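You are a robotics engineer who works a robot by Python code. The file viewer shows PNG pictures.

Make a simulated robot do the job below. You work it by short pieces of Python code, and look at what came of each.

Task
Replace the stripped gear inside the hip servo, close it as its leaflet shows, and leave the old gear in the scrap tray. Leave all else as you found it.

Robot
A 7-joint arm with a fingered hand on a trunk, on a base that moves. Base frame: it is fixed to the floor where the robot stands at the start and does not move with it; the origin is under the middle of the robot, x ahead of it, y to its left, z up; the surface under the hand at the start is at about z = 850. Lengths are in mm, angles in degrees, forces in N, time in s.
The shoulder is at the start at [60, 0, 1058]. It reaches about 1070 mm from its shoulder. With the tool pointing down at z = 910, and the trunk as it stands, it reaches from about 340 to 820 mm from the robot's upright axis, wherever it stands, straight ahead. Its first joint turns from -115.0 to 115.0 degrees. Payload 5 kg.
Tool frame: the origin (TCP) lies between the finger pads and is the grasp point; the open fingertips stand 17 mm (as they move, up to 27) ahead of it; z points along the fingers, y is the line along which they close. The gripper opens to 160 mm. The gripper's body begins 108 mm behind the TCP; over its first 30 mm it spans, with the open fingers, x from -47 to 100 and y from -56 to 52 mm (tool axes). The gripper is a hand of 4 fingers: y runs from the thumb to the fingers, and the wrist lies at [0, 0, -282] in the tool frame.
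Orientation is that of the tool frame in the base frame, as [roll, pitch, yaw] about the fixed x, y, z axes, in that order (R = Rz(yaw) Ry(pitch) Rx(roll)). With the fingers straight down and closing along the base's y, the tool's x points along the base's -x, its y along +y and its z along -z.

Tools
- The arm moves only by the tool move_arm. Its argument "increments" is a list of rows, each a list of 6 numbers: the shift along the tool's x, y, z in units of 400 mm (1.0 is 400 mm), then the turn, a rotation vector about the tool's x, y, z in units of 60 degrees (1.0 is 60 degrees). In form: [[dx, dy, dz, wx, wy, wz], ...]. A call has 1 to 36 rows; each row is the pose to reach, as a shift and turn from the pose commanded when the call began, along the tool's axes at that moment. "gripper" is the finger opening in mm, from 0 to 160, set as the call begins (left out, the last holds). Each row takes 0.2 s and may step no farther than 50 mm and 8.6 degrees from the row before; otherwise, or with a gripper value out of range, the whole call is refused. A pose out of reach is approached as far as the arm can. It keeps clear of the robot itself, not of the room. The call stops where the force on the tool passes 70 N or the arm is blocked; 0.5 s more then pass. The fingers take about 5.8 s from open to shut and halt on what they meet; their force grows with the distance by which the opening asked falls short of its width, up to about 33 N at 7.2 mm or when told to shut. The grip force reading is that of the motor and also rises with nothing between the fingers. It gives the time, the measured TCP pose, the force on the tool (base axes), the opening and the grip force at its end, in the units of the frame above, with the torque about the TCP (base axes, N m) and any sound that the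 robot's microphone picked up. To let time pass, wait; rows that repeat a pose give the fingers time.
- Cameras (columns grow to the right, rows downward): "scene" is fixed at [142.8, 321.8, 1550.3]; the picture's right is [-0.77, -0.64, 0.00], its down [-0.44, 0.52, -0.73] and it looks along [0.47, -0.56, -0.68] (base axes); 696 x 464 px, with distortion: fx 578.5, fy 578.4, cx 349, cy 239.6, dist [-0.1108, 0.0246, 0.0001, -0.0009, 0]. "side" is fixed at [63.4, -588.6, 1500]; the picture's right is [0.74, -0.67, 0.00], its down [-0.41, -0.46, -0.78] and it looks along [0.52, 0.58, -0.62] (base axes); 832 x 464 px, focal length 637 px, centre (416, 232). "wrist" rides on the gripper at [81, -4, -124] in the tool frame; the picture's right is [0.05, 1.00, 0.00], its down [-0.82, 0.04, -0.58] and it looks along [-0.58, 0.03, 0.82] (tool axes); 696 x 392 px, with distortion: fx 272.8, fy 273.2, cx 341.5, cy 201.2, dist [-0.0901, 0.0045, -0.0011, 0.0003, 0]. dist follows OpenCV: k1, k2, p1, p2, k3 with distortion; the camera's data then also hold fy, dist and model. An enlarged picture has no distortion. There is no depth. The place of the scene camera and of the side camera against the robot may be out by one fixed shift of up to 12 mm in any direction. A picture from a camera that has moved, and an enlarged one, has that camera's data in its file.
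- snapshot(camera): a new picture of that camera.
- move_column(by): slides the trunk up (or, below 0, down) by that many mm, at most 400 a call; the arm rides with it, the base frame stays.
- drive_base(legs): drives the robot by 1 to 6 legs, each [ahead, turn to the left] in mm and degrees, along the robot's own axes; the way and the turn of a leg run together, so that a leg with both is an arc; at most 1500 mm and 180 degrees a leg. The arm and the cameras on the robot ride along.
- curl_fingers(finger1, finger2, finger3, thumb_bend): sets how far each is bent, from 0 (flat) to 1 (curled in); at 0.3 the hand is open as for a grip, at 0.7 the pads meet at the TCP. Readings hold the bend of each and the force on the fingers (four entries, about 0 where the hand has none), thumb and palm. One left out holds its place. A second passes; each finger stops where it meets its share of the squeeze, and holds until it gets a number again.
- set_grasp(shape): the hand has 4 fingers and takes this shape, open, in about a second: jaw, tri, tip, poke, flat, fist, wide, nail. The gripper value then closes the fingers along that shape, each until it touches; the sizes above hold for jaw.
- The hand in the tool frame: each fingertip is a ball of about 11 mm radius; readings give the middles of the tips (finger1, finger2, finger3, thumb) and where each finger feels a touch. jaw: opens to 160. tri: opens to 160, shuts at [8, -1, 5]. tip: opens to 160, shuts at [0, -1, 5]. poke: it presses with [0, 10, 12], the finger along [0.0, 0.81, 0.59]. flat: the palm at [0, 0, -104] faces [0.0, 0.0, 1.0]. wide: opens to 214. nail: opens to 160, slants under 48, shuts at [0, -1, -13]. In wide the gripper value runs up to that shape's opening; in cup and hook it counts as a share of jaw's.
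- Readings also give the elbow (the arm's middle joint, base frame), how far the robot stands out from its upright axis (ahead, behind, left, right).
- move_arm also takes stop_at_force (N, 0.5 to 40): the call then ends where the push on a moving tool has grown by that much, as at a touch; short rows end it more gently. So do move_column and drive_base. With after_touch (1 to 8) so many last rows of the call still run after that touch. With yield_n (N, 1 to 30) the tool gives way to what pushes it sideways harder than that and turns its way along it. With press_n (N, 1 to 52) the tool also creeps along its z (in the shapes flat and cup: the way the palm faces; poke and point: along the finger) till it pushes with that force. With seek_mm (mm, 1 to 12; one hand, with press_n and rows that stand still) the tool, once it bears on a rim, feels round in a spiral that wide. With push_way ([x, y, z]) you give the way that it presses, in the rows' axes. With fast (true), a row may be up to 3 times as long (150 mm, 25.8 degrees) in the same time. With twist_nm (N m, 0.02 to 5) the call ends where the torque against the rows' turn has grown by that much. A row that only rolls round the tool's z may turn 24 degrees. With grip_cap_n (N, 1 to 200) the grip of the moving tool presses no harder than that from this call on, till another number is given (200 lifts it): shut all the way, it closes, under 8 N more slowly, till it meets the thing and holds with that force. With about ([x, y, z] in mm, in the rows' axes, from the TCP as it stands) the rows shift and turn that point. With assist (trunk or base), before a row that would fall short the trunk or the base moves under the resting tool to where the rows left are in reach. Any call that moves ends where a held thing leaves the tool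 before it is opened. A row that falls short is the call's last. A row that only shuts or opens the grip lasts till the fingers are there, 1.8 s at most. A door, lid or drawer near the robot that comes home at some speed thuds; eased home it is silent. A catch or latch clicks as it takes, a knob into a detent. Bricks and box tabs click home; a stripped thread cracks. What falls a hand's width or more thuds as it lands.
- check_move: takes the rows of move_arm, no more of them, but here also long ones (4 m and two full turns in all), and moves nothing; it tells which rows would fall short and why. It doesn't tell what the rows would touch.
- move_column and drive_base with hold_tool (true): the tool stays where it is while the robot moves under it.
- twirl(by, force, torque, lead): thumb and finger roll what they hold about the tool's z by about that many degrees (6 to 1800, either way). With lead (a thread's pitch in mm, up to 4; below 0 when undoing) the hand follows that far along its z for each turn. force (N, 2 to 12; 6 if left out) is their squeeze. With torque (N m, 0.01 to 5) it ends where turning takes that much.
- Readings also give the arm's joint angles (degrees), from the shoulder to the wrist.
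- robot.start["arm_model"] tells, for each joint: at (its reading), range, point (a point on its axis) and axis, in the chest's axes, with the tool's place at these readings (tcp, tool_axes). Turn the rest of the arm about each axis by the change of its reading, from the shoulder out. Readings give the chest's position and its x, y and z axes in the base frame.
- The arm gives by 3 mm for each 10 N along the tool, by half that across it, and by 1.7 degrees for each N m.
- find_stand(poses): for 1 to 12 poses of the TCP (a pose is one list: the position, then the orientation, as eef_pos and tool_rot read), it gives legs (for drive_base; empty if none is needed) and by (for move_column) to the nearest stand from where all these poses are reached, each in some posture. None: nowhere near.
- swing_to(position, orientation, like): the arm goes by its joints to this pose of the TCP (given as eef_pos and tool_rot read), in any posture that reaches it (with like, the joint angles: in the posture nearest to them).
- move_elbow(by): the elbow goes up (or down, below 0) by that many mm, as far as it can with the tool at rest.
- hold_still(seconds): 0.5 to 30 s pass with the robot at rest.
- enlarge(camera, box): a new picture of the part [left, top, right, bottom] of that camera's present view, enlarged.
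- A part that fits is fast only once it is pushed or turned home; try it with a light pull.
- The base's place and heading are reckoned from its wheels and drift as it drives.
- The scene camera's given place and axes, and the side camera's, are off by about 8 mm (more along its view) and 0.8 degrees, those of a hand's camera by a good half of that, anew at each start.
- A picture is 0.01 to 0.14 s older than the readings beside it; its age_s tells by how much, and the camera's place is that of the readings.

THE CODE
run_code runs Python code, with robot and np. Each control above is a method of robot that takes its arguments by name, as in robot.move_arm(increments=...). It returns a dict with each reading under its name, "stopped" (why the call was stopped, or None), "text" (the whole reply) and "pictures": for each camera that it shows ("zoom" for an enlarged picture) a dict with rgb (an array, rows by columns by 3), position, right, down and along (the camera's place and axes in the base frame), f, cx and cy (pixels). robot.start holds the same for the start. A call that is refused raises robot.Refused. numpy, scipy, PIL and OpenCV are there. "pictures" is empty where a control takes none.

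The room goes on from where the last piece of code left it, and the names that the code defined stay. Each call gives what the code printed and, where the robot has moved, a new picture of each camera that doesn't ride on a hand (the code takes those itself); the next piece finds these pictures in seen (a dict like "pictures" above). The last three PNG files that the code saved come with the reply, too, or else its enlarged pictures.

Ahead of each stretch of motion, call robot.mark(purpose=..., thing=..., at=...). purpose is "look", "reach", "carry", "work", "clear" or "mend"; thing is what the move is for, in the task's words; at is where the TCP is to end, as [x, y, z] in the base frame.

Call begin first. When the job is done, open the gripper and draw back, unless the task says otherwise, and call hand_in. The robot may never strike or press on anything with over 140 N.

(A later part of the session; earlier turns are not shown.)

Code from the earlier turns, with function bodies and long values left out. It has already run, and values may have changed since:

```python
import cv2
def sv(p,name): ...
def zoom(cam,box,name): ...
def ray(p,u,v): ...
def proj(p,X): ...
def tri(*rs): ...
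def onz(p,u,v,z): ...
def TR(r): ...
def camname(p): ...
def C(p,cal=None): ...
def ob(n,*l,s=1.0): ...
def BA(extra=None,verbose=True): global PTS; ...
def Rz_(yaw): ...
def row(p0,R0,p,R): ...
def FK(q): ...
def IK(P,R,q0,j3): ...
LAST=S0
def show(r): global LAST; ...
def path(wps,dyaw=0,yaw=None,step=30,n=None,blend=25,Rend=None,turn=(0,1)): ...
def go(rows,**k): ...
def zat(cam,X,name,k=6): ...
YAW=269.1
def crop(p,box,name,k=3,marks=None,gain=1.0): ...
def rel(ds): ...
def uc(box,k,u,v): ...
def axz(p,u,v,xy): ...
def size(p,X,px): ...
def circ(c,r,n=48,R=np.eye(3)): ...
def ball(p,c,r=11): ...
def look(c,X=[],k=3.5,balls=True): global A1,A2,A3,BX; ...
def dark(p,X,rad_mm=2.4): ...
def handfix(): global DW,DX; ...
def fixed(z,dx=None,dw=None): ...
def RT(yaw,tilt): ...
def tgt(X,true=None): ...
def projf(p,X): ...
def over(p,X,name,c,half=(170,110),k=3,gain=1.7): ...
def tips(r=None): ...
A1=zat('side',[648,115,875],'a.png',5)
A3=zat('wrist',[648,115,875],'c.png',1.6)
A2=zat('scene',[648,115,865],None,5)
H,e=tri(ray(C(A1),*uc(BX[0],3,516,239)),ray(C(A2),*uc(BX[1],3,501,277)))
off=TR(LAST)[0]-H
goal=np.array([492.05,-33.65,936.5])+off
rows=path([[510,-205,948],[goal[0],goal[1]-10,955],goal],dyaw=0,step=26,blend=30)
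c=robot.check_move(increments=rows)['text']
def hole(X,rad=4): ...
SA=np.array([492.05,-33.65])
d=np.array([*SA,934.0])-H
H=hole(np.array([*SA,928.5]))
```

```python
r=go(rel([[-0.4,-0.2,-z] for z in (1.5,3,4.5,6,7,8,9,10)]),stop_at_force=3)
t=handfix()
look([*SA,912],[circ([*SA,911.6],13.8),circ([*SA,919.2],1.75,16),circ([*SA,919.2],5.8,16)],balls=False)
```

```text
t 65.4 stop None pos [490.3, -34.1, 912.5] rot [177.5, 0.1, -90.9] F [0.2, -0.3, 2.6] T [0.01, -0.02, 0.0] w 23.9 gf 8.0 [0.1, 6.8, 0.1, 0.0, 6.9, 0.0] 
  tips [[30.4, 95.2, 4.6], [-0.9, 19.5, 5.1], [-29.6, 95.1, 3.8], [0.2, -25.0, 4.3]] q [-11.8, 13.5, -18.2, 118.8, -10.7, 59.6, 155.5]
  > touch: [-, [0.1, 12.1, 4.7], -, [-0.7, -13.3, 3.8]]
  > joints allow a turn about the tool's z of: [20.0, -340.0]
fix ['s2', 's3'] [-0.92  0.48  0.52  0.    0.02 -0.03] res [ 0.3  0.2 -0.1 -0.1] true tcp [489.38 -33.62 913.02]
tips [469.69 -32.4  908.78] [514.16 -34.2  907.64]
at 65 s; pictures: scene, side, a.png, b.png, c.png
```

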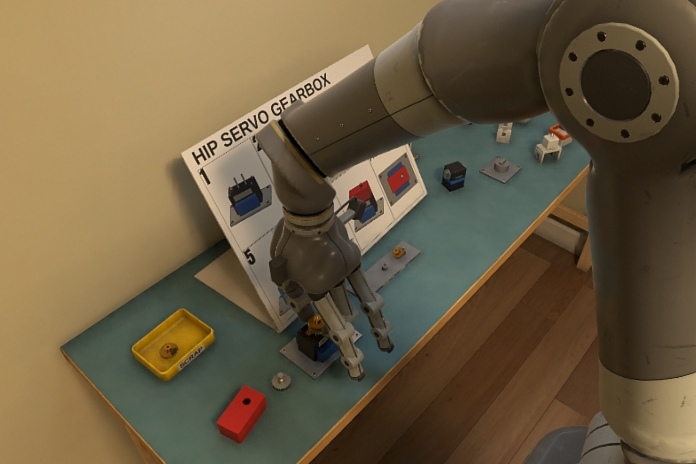

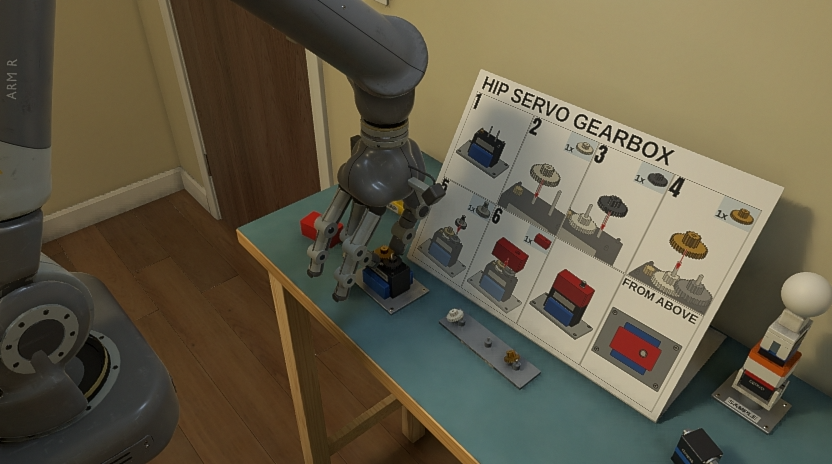

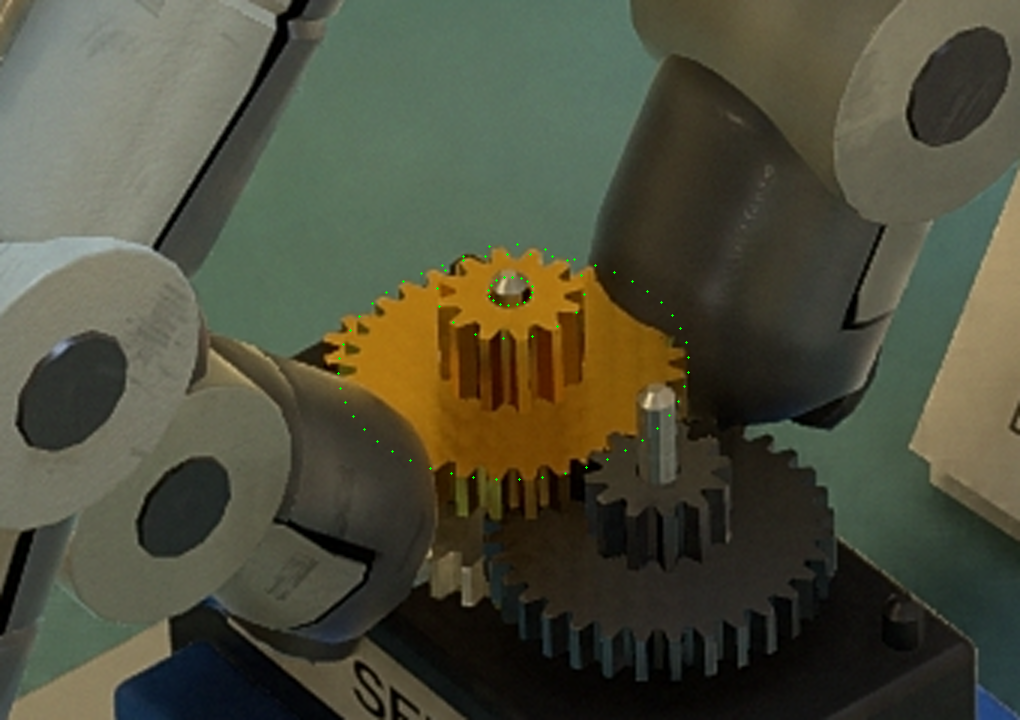

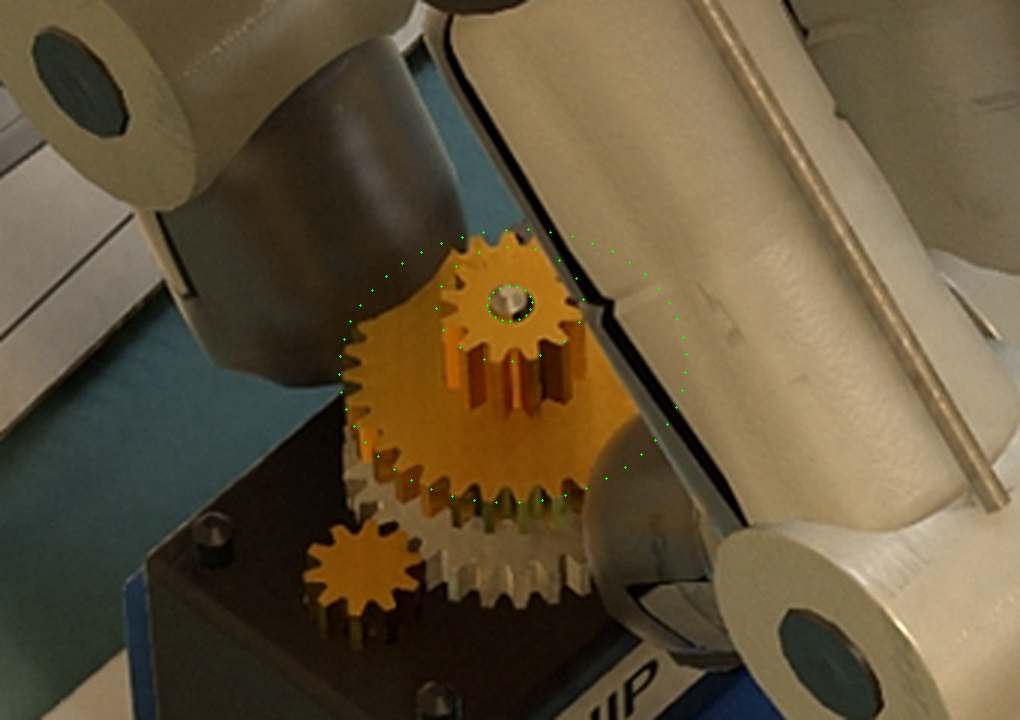

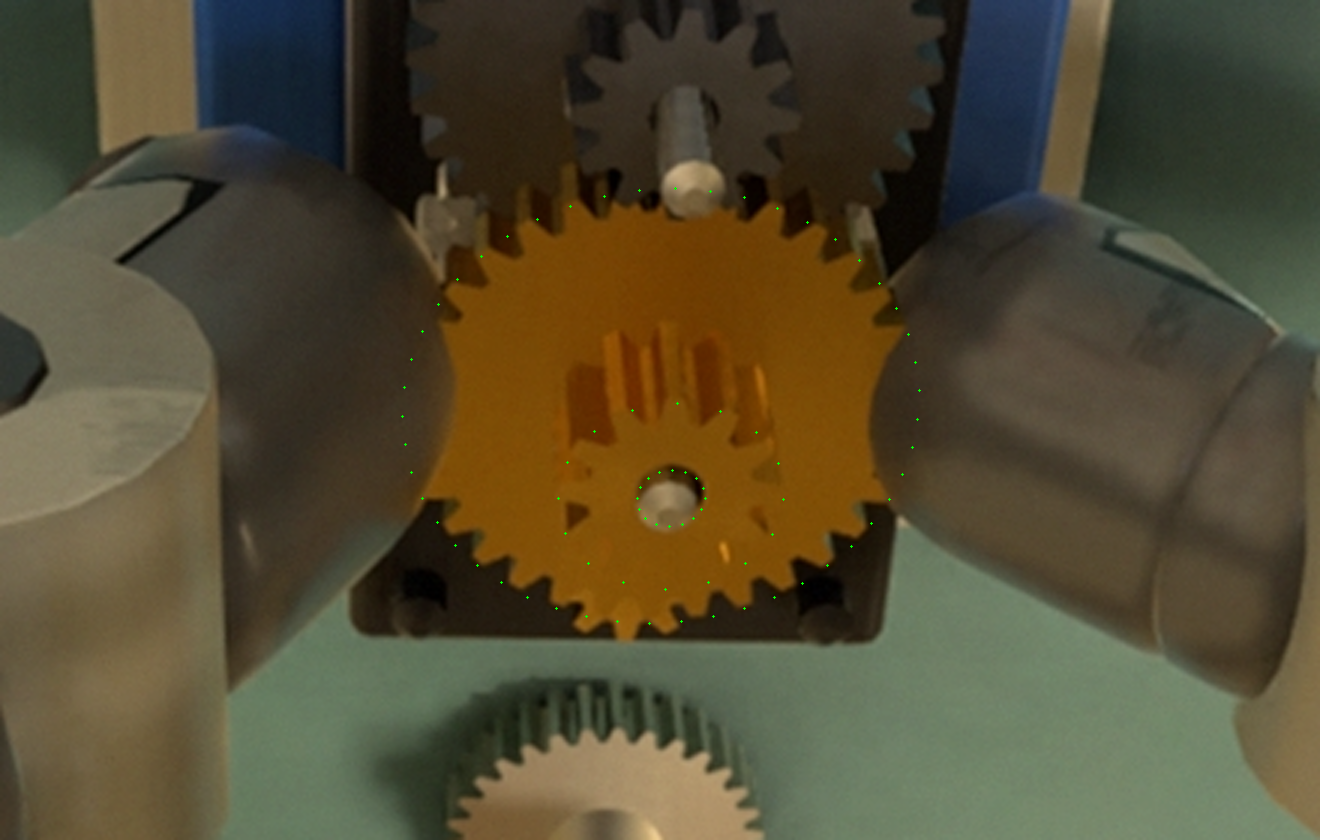

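```python
robot.mark(purpose='clear',thing='spare brass gear',at=[491,-34,955])
r=go([[0]*6],gripper=36)
t=handfix()
OG=np.array([490.7,46.7])
look([*OG,865],[circ([*OG,857.4],13.8),circ([*OG,872.6],4,16)],balls=False,k=5)
```

```text
t 66.7 stop None pos [491.3, -35.1, 912.2] rot [177.5, 0.1, -90.9] F [0.0, 0.0, 0.4] T [0.0, -0.02, 0.0] w 36.6 gf 0.0 [0.0, 0.0, 0.0, 0.0, 0.0, 0.0] 
  tips [[30.0, 122.8, -12.6], [0.4, 27.4, 5.5], [-29.2, 121.8, -11.9], [0.5, -31.5, 4.3]] q [-11.8, 13.6, -18.2, 118.8, -10.7, 59.5, 155.5]
  > mean force: [0.09, 0.02, 1.02]
  > joints allow a turn about the tool's z of: [20.0, -340.0]
fix ['s1', 's2', 's3'] [ 0.71 -0.02 -0.81 -0.06 -0.03  0.06] res [ 0.4 -1.4  0.2  1.1 -0.8 -0.2] true tcp [492.01 -35.12 911.39]
tips [464.39 -35.08 907.09] [523.28 -36.1  905.72]
at 67 s; pictures: scene, side, a.png, b.png, c.png
```

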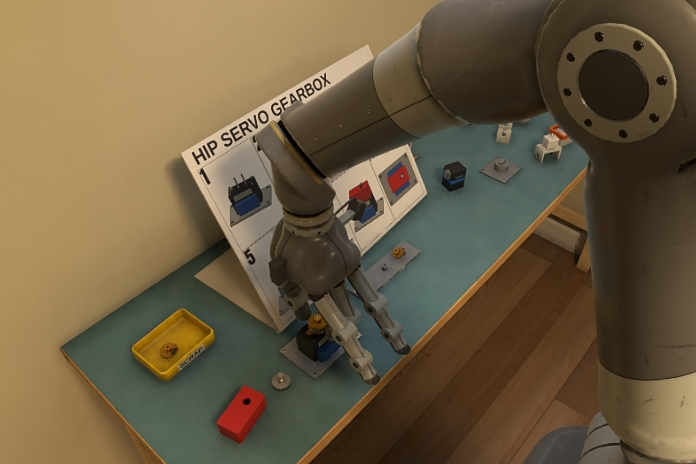

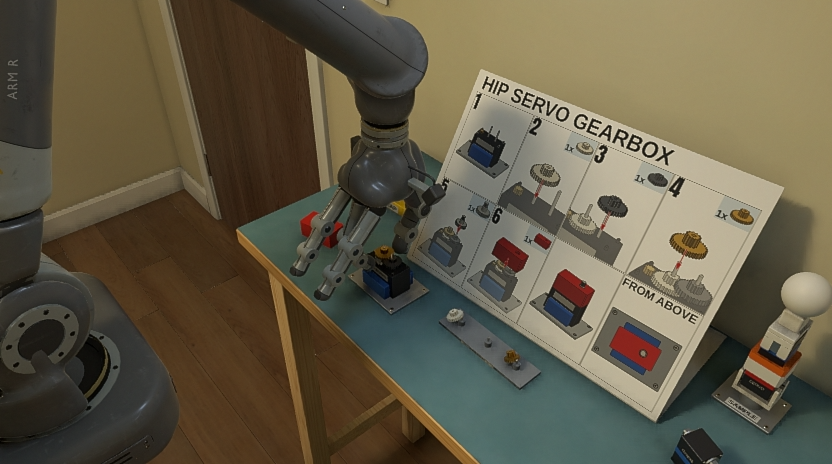

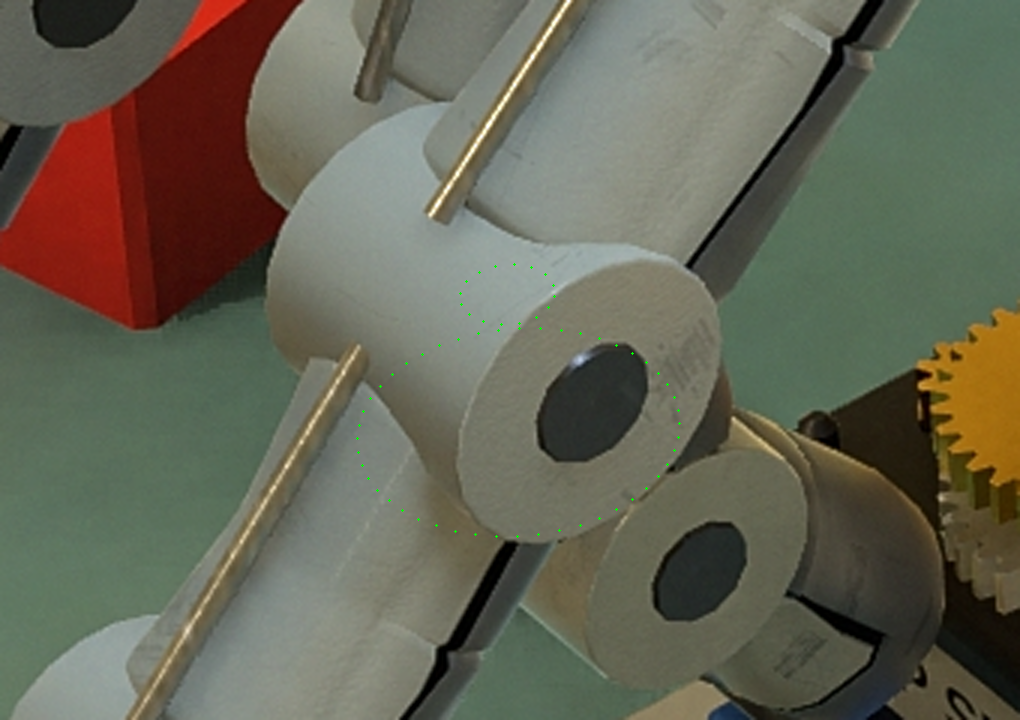

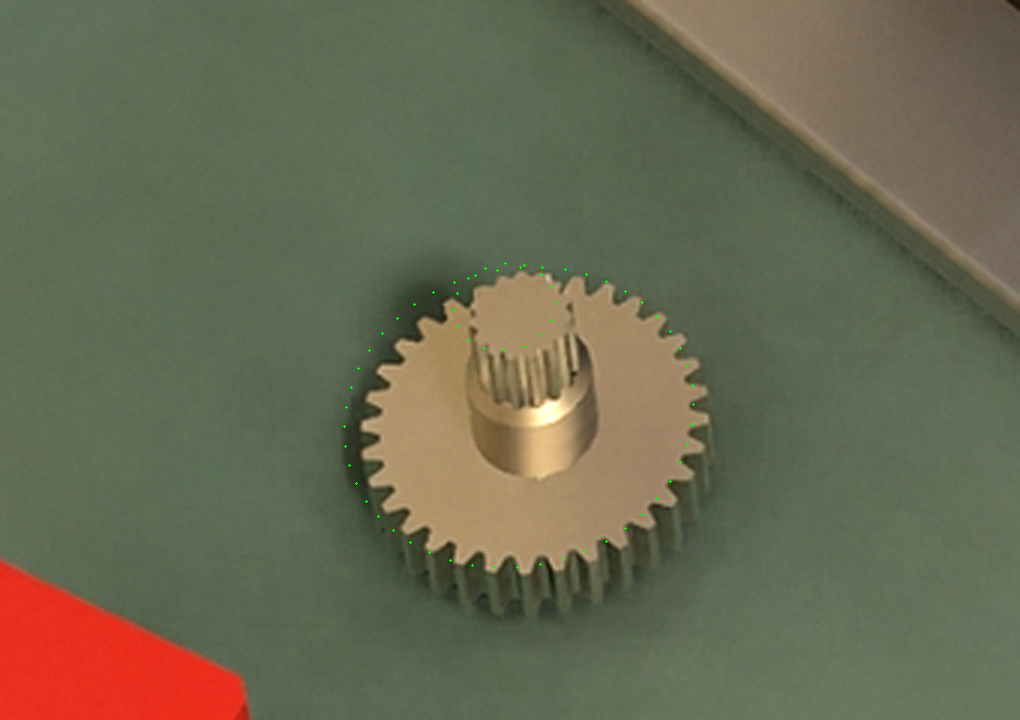

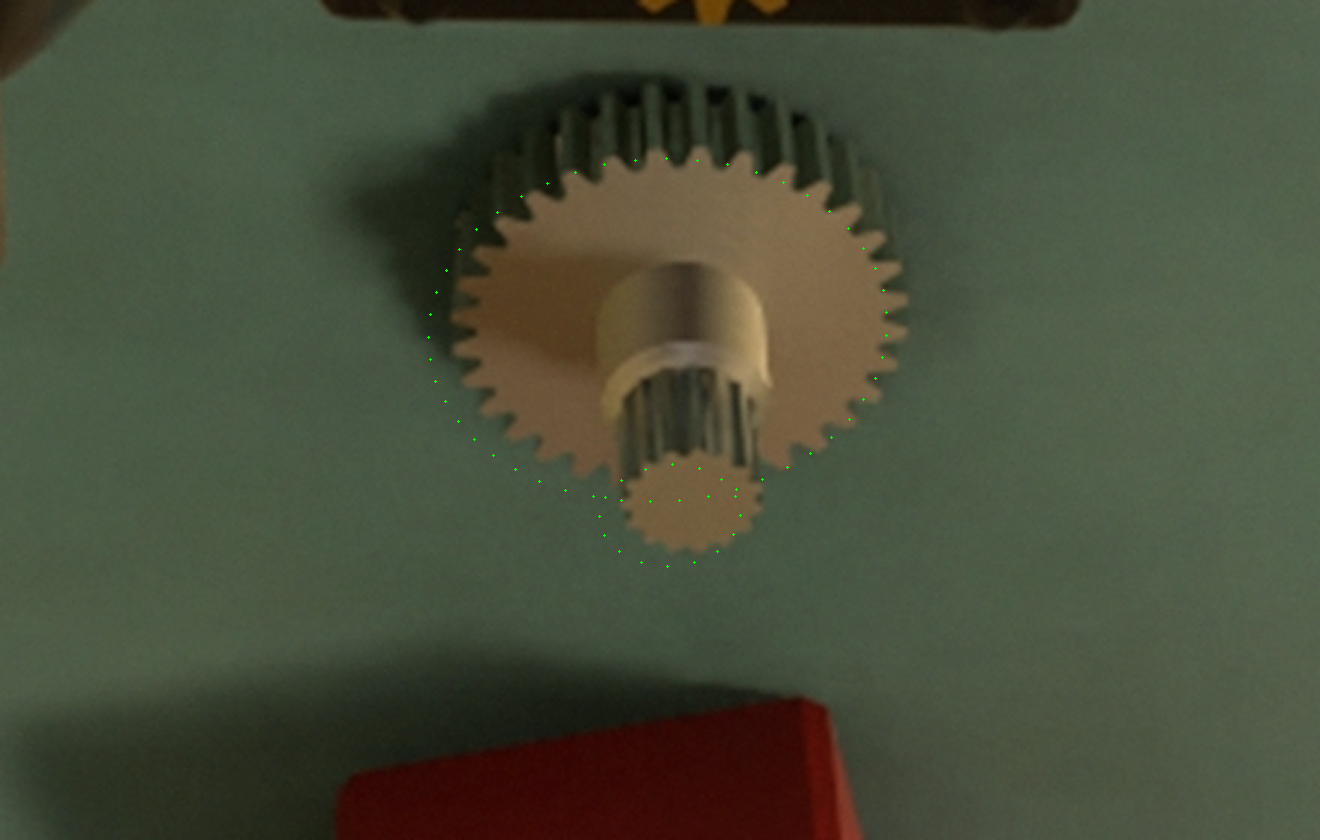

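```python
top,e=tri(ray(C(A2),*uc(BX[1],3,523,314)),ray(fixed(A3),*uc(BX[2],3,693,501)));print(top,e)
OG=top[:2]
r=go(rel([[0,0,4],[0,0,14],[0,2,26],[0,8,36]]))
robot.mark(purpose='reach',thing='output gear',at=[float(OG[0]-.6),float(OG[1]),float(top[2]+2.7)])
rows=path([[OG[0]-.8,OG[1],950],[OG[0]-.8,OG[1],top[2]+3.2]],Rend=RT(YAW,5.3),step=20,blend=35)
c=robot.check_move(increments=rows)['text'];assert c.startswith('every row'),c
r=go(rows,gripper=21)
DX=np.zeros(3);DW=np.zeros(3)
look([*OG,865],[circ([*OG,top[2]-15.2],13.8),circ(top,4,16)])
```

```text
[489.37  46.01 872.14] [0.01, 0.01]
t 68.0 stop None pos [490.8, -25.8, 948.7] rot [177.5, 0.1, -90.8] F [-0.9, -0.7, 0.2] T [-0.01, -0.02, -0.02] w 36.9 gf 0.0 [0.1, 0.1, 0.1, 0.1, 0.1, 0.0] 
  tips [[30.0, 122.8, -12.6], [0.4, 27.4, 5.5], [-30.1, 123.3, -15.1], [0.5, -31.5, 4.3]] q [-13.2, 10.2, -18.2, 116.8, -14.1, 65.7, 155.9]
  > joints allow a turn about the tool's z of: [20.0, -340.0]
t 70.3 stop None pos [488.6, 44.8, 874.3] rot [174.4, -0.2, -91.1] F [-0.1, 0.3, 0.3] T [0.0, 0.02, 0.0] w 19.6 gf 0.1 [0.0, 0.0, 0.0, 0.0, 0.1, 0.0] 
  tips [[30.0, 122.8, -12.6], [0.0, 20.3, 6.4], [-30.2, 122.6, -14.1], [-0.6, -22.9, 3.8]] q [-18.3, 18.7, -14.3, 118.2, -8.9, 57.6, 165.7]
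  > joints allow a turn about the tool's z of: [120.0, -360.0]
tips [467.78  45.18 869.91] [511.03  44.95 868.28]
at 70 s; pictures: scene, side, a.png, b.png, c.png
```

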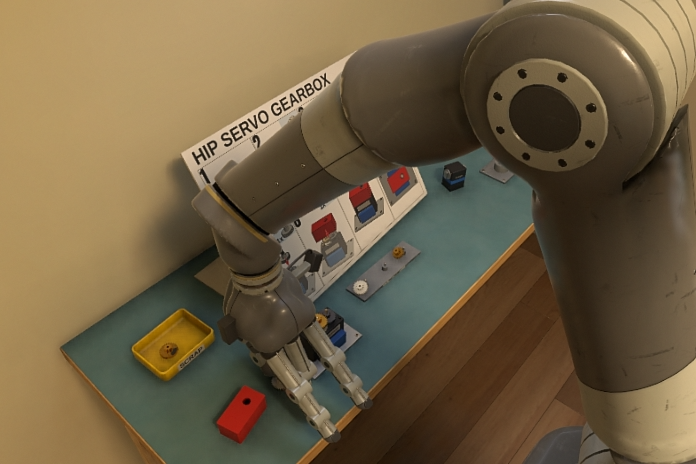

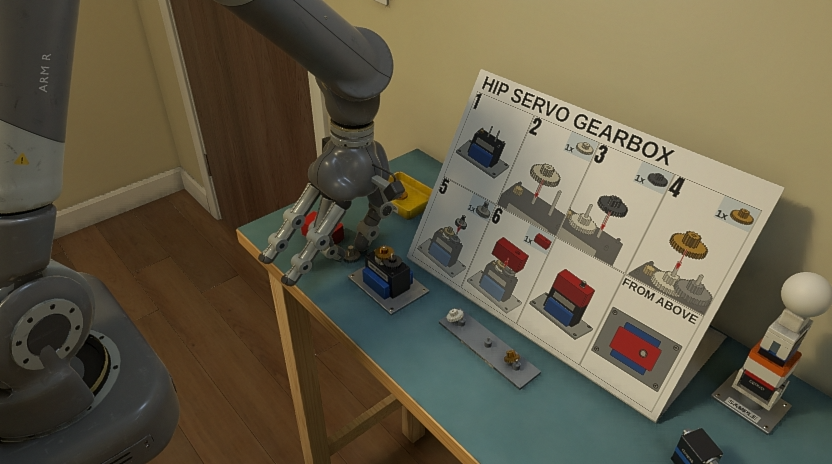

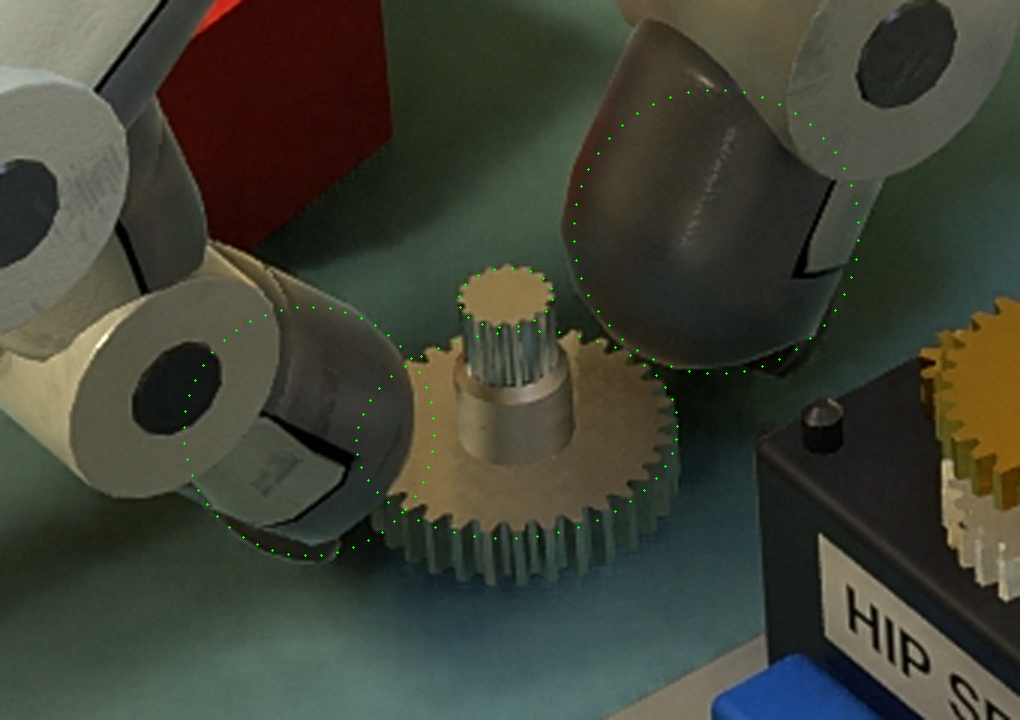

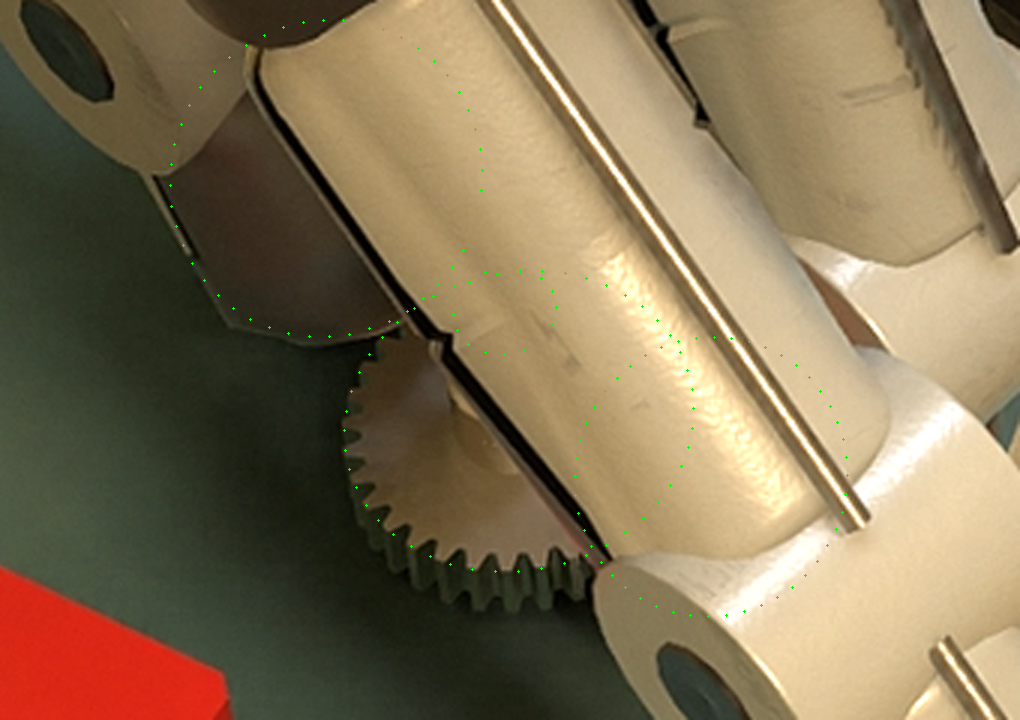

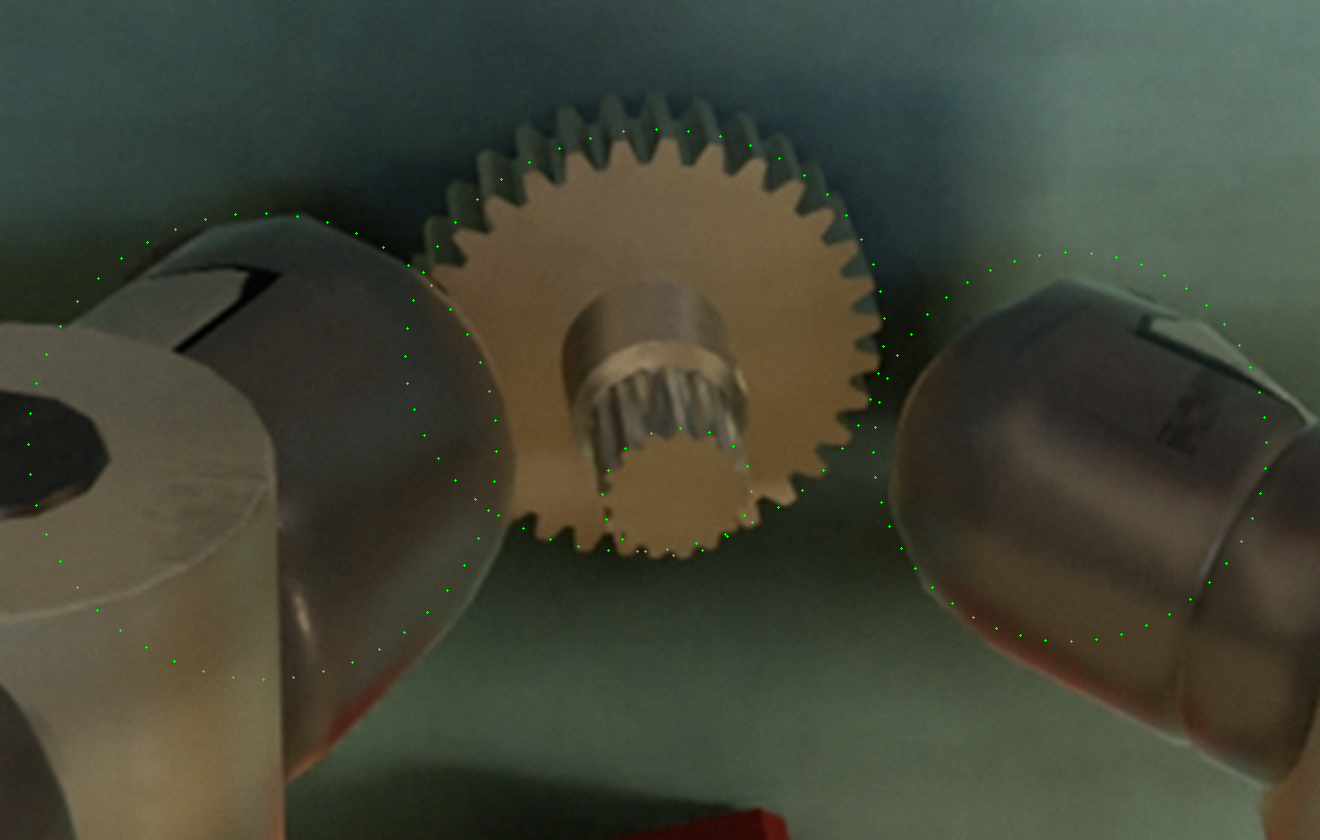

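```python
r=go(rel([[1.3,0.1,0.3]]*6),gripper=0,grip_cap_n=8)
assert 3<r['grip_width']<7 and r['finger forces'][1]>3
robot.mark(purpose='carry',thing='output gear',at=[491,-52,936])
r=go(rel([[0,0,z] for z in (2,6,13,22)]))
look([*OG,887],[circ([*OG,top[2]-15.2+22],13.8),circ(top+[0,0,22],4,16)],balls=False)
```

```text
t 72.0 stop None pos [488.8, 45.5, 874.0] rot [174.5, -0.2, -91.1] F [0.4, -0.2, 0.6] T [-0.01, -0.01, 0.0] w 3.5 gf 7.4 [0.0, 7.4, 0.1, 0.1, 7.5, 0.1] 
  tips [[30.1, 107.7, -1.0], [0.0, 11.7, 6.1], [-30.8, 107.2, -1.6], [-0.1, -13.3, 4.2]] q [-18.3, 18.9, -14.3, 118.0, -8.8, 57.6, 165.6]
  > mean force: [0.09, -0.05, 0.14]
  > touch: [-, [-0.5, 3.8, 5.7], -, [0.5, -4.4, 5.0]]
  > joints allow a turn about the tool's z of: [120.0, -360.0]
t 73.2 stop None pos [490.2, 43.7, 896.5] rot [174.6, -0.1, -91.0] F [0.3, -0.4, -0.2] T [0.01, -0.03, -0.02] w 3.5 gf 7.8 [0.0, 7.4, 0.0, 0.1, 7.6, 0.0] 
  tips [[29.6, 95.5, 5.0], [0.0, 11.7, 6.1], [-29.5, 95.7, 4.2], [-0.1, -13.3, 4.2]] q [-18.6, 16.6, -14.8, 117.2, -10.8, 61.2, 165.0]
  > touch: [-, [-0.6, 4.3, 5.7], -, [0.3, -4.2, 4.7]]
  > joints allow a turn about the tool's z of: [10.0, -360.0]
tips [477.98  43.9  891.53] [503.05  43.57 891.07]
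at 73 s; pictures: scene, side, a.png, b.png, c.png
```

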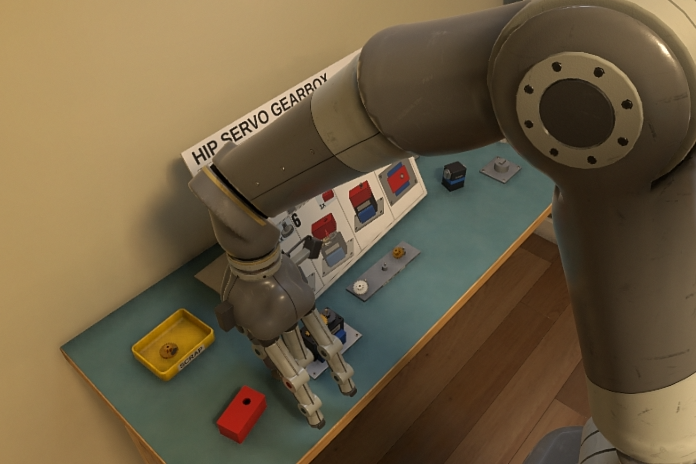

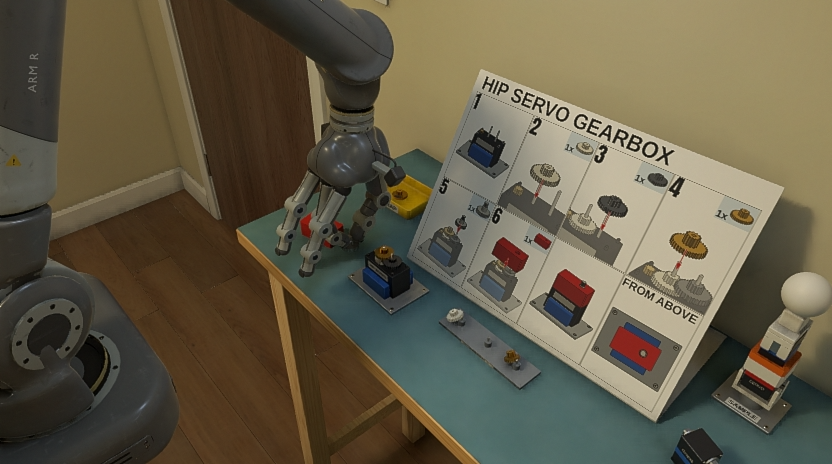

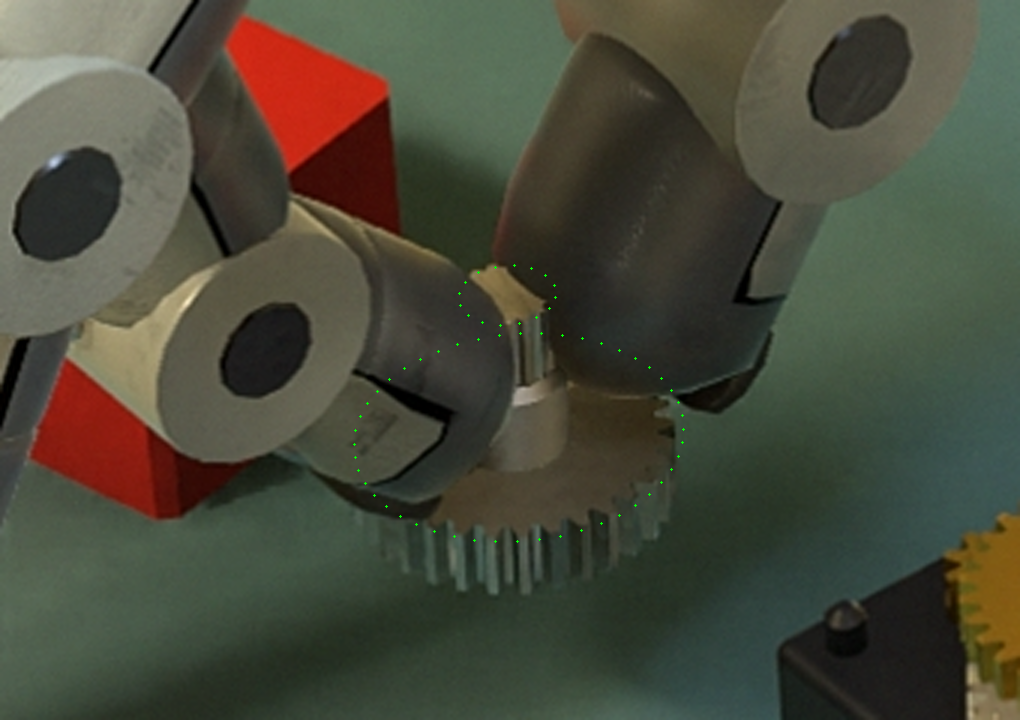

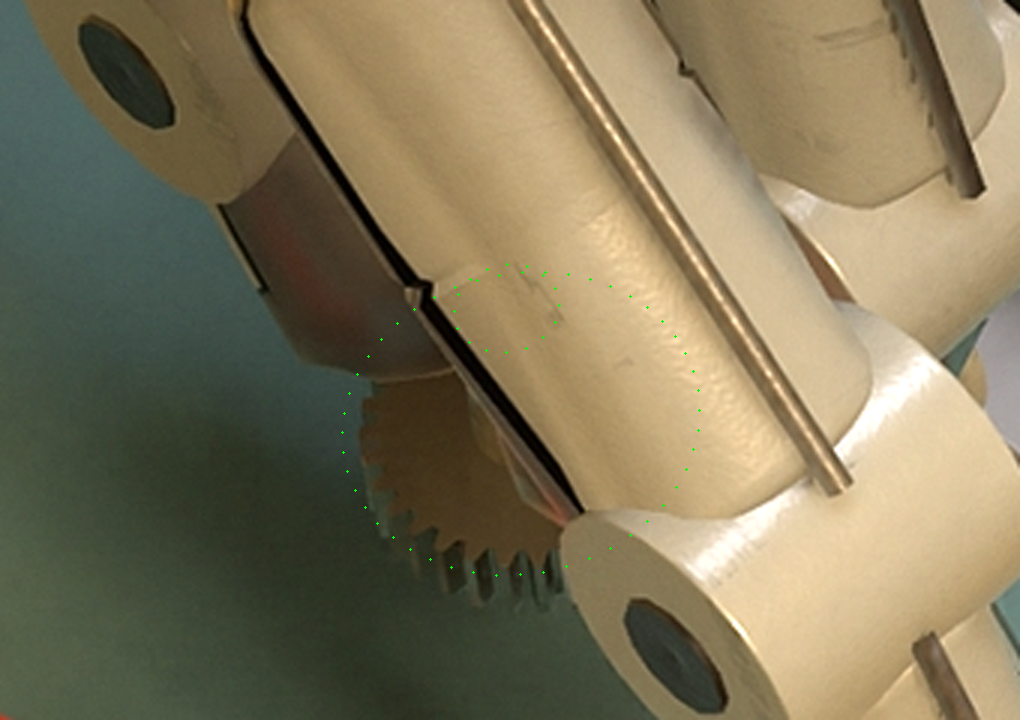

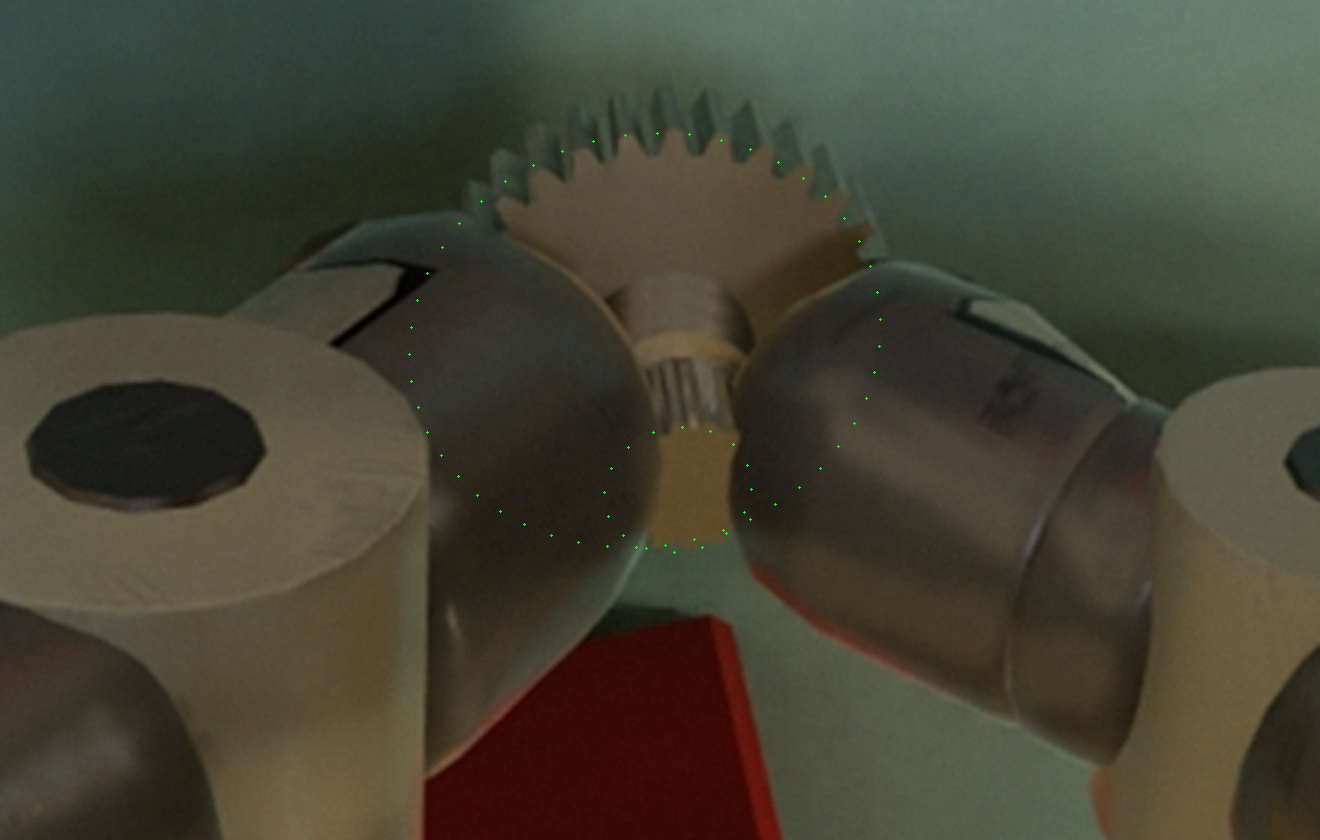

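```python
SB=np.array([491.8,-51.77])
p,R=TR(LAST);goal=p+[3.5,-97.15,51.2]
rows=path([[p[0],p[1]-3,968],[goal[0],goal[1],968],goal],dyaw=0,step=24,blend=32)
c=robot.check_move(increments=rows)['text'];assert c.startswith('every row'),c
r=go(rows)
t=handfix()
def lookout(zt,xy=None):
    xy=SB if xy is None else xy
    look([*SB,zt],[circ([*xy,zt],13.7,72),circ([*xy,zt-5.7],13.7,72),circ([*xy,zt],5,24),circ([*xy,zt+15.2],4,16)],balls=False)
lookout(930.7)
```

```text
t 75.6 stop None pos [494.1, -52.0, 946.9] rot [174.7, -0.3, -91.1] F [-0.1, -0.1, -0.5] T [-0.01, 0.0, 0.01] w 3.5 gf 8.0 [0.0, 7.4, 0.0, 0.0, 7.4, 0.0] 
  tips [[30.0, 94.9, 4.1], [0.0, 11.7, 6.1], [-29.5, 94.7, 4.1], [-0.1, -13.3, 4.2]] q [-11.6, 13.0, -20.0, 113.8, -15.2, 69.6, 151.5]
  > touch: [-, [-1.5, 4.3, 5.4], -, [0.7, -3.9, 5.1]]
  > joints allow a turn about the tool's z of: [20.0, -330.0]
fix ['s2', 's3'] [ 0.01  0.38  0.49  0.01  0.01 -0.02] res [ 0.3  0.2 -0.3 -0.1] true tcp [494.11 -51.62 947.39]
tips [481.89 -51.41 942.39] [506.96 -51.79 941.98]
at 76 s; pictures: scene, side, a.png, b.png, c.png
```

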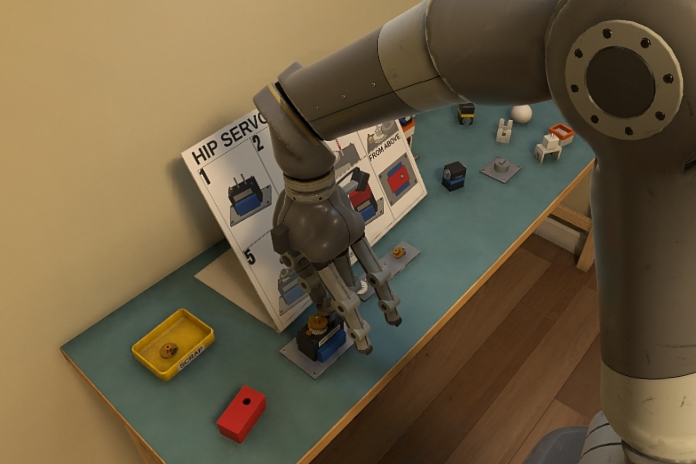

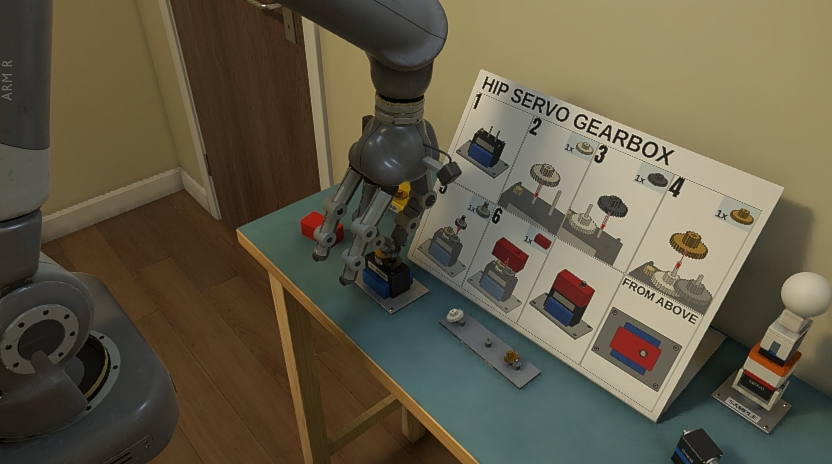

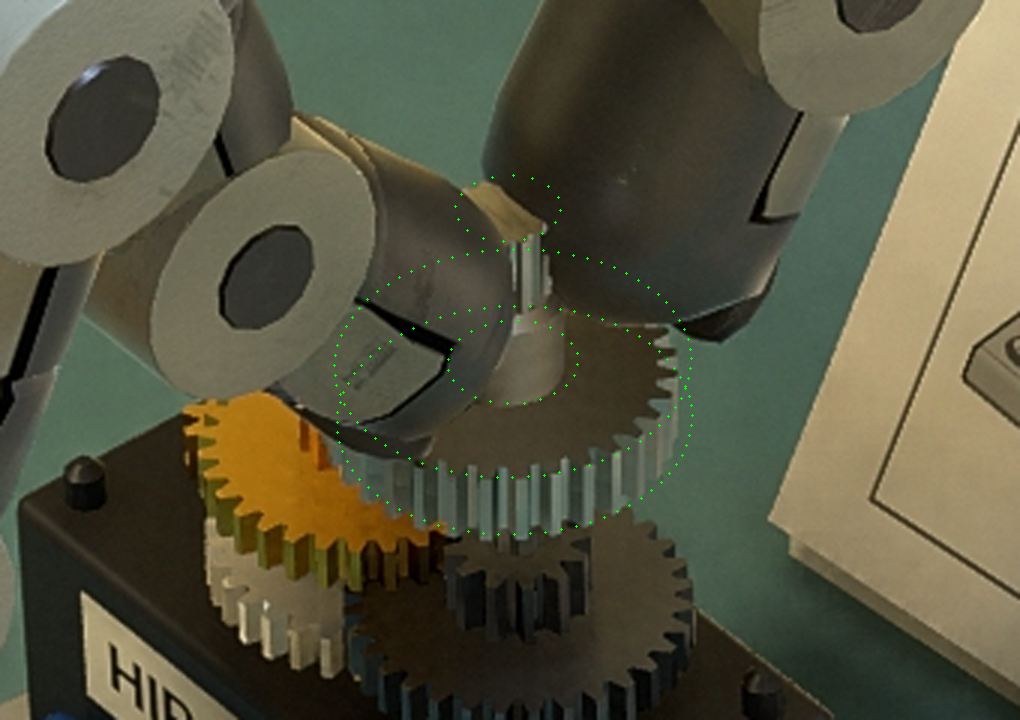

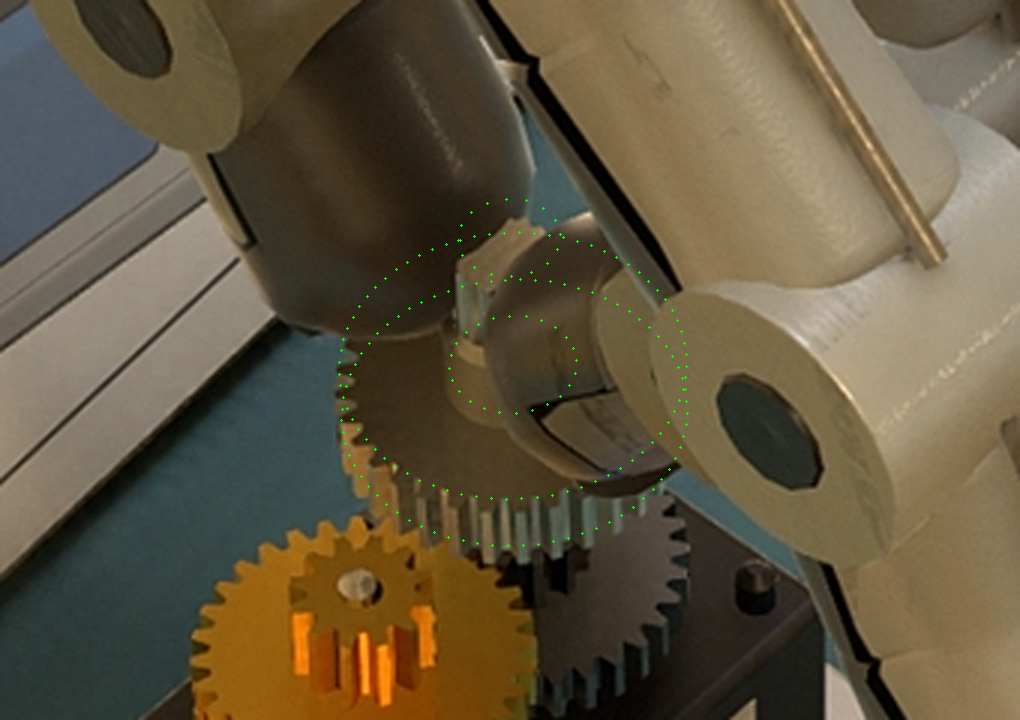

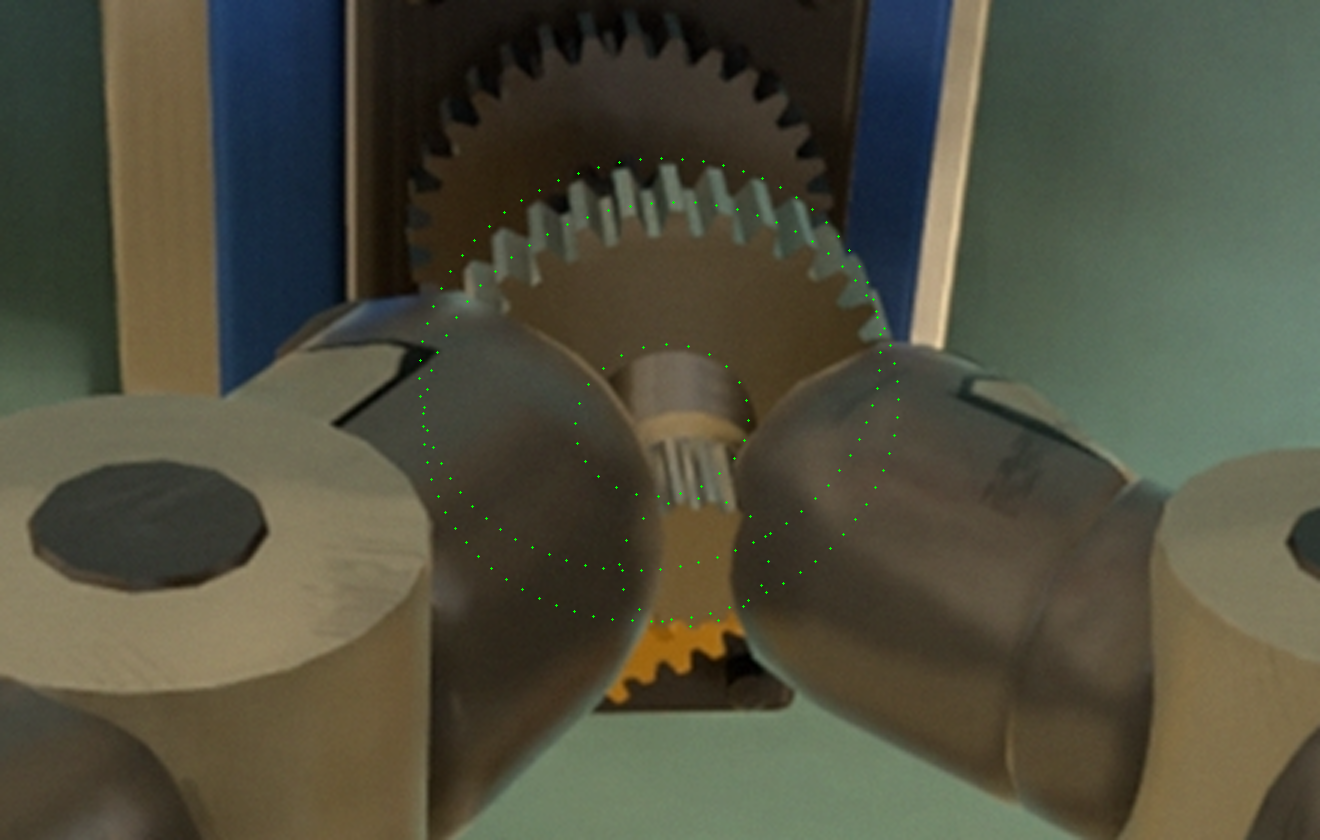

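```python
d=np.array([0.5,-1.05,-1.9])
r=go(rel([d*.6,d]))
t=handfix()
lookout(928.0)
```

```text
t 76.2 stop None pos [492.7, -51.5, 945.1] rot [174.8, -0.3, -91.2] F [0.4, -0.1, 0.7] T [-0.03, -0.04, 0.0] w 3.5 gf 8.1 [0.0, 7.4, 0.0, 0.0, 7.4, 0.0] 
  tips [[30.0, 94.9, 4.1], [0.0, 11.7, 6.1], [-29.5, 94.7, 4.1], [-0.1, -13.3, 4.2]] q [-11.6, 13.1, -20.0, 113.9, -15.0, 69.3, 151.6]
  > touch: [-, [-1.7, 3.8, 5.9], -, [0.0, -4.0, 4.5]]
  > joints allow a turn about the tool's z of: [20.0, -330.0]
fix ['s2', 's3'] [ 0.93  0.68  0.95  0.01 -0.01 -0.03] res [ 0.5  0.5 -0.7 -0.3] true tcp [493.63 -50.82 946.05]
tips [481.43 -50.59 941.03] [506.49 -51.02 940.66]
at 76 s; pictures: scene, side, a.png, b.png, c.png
```

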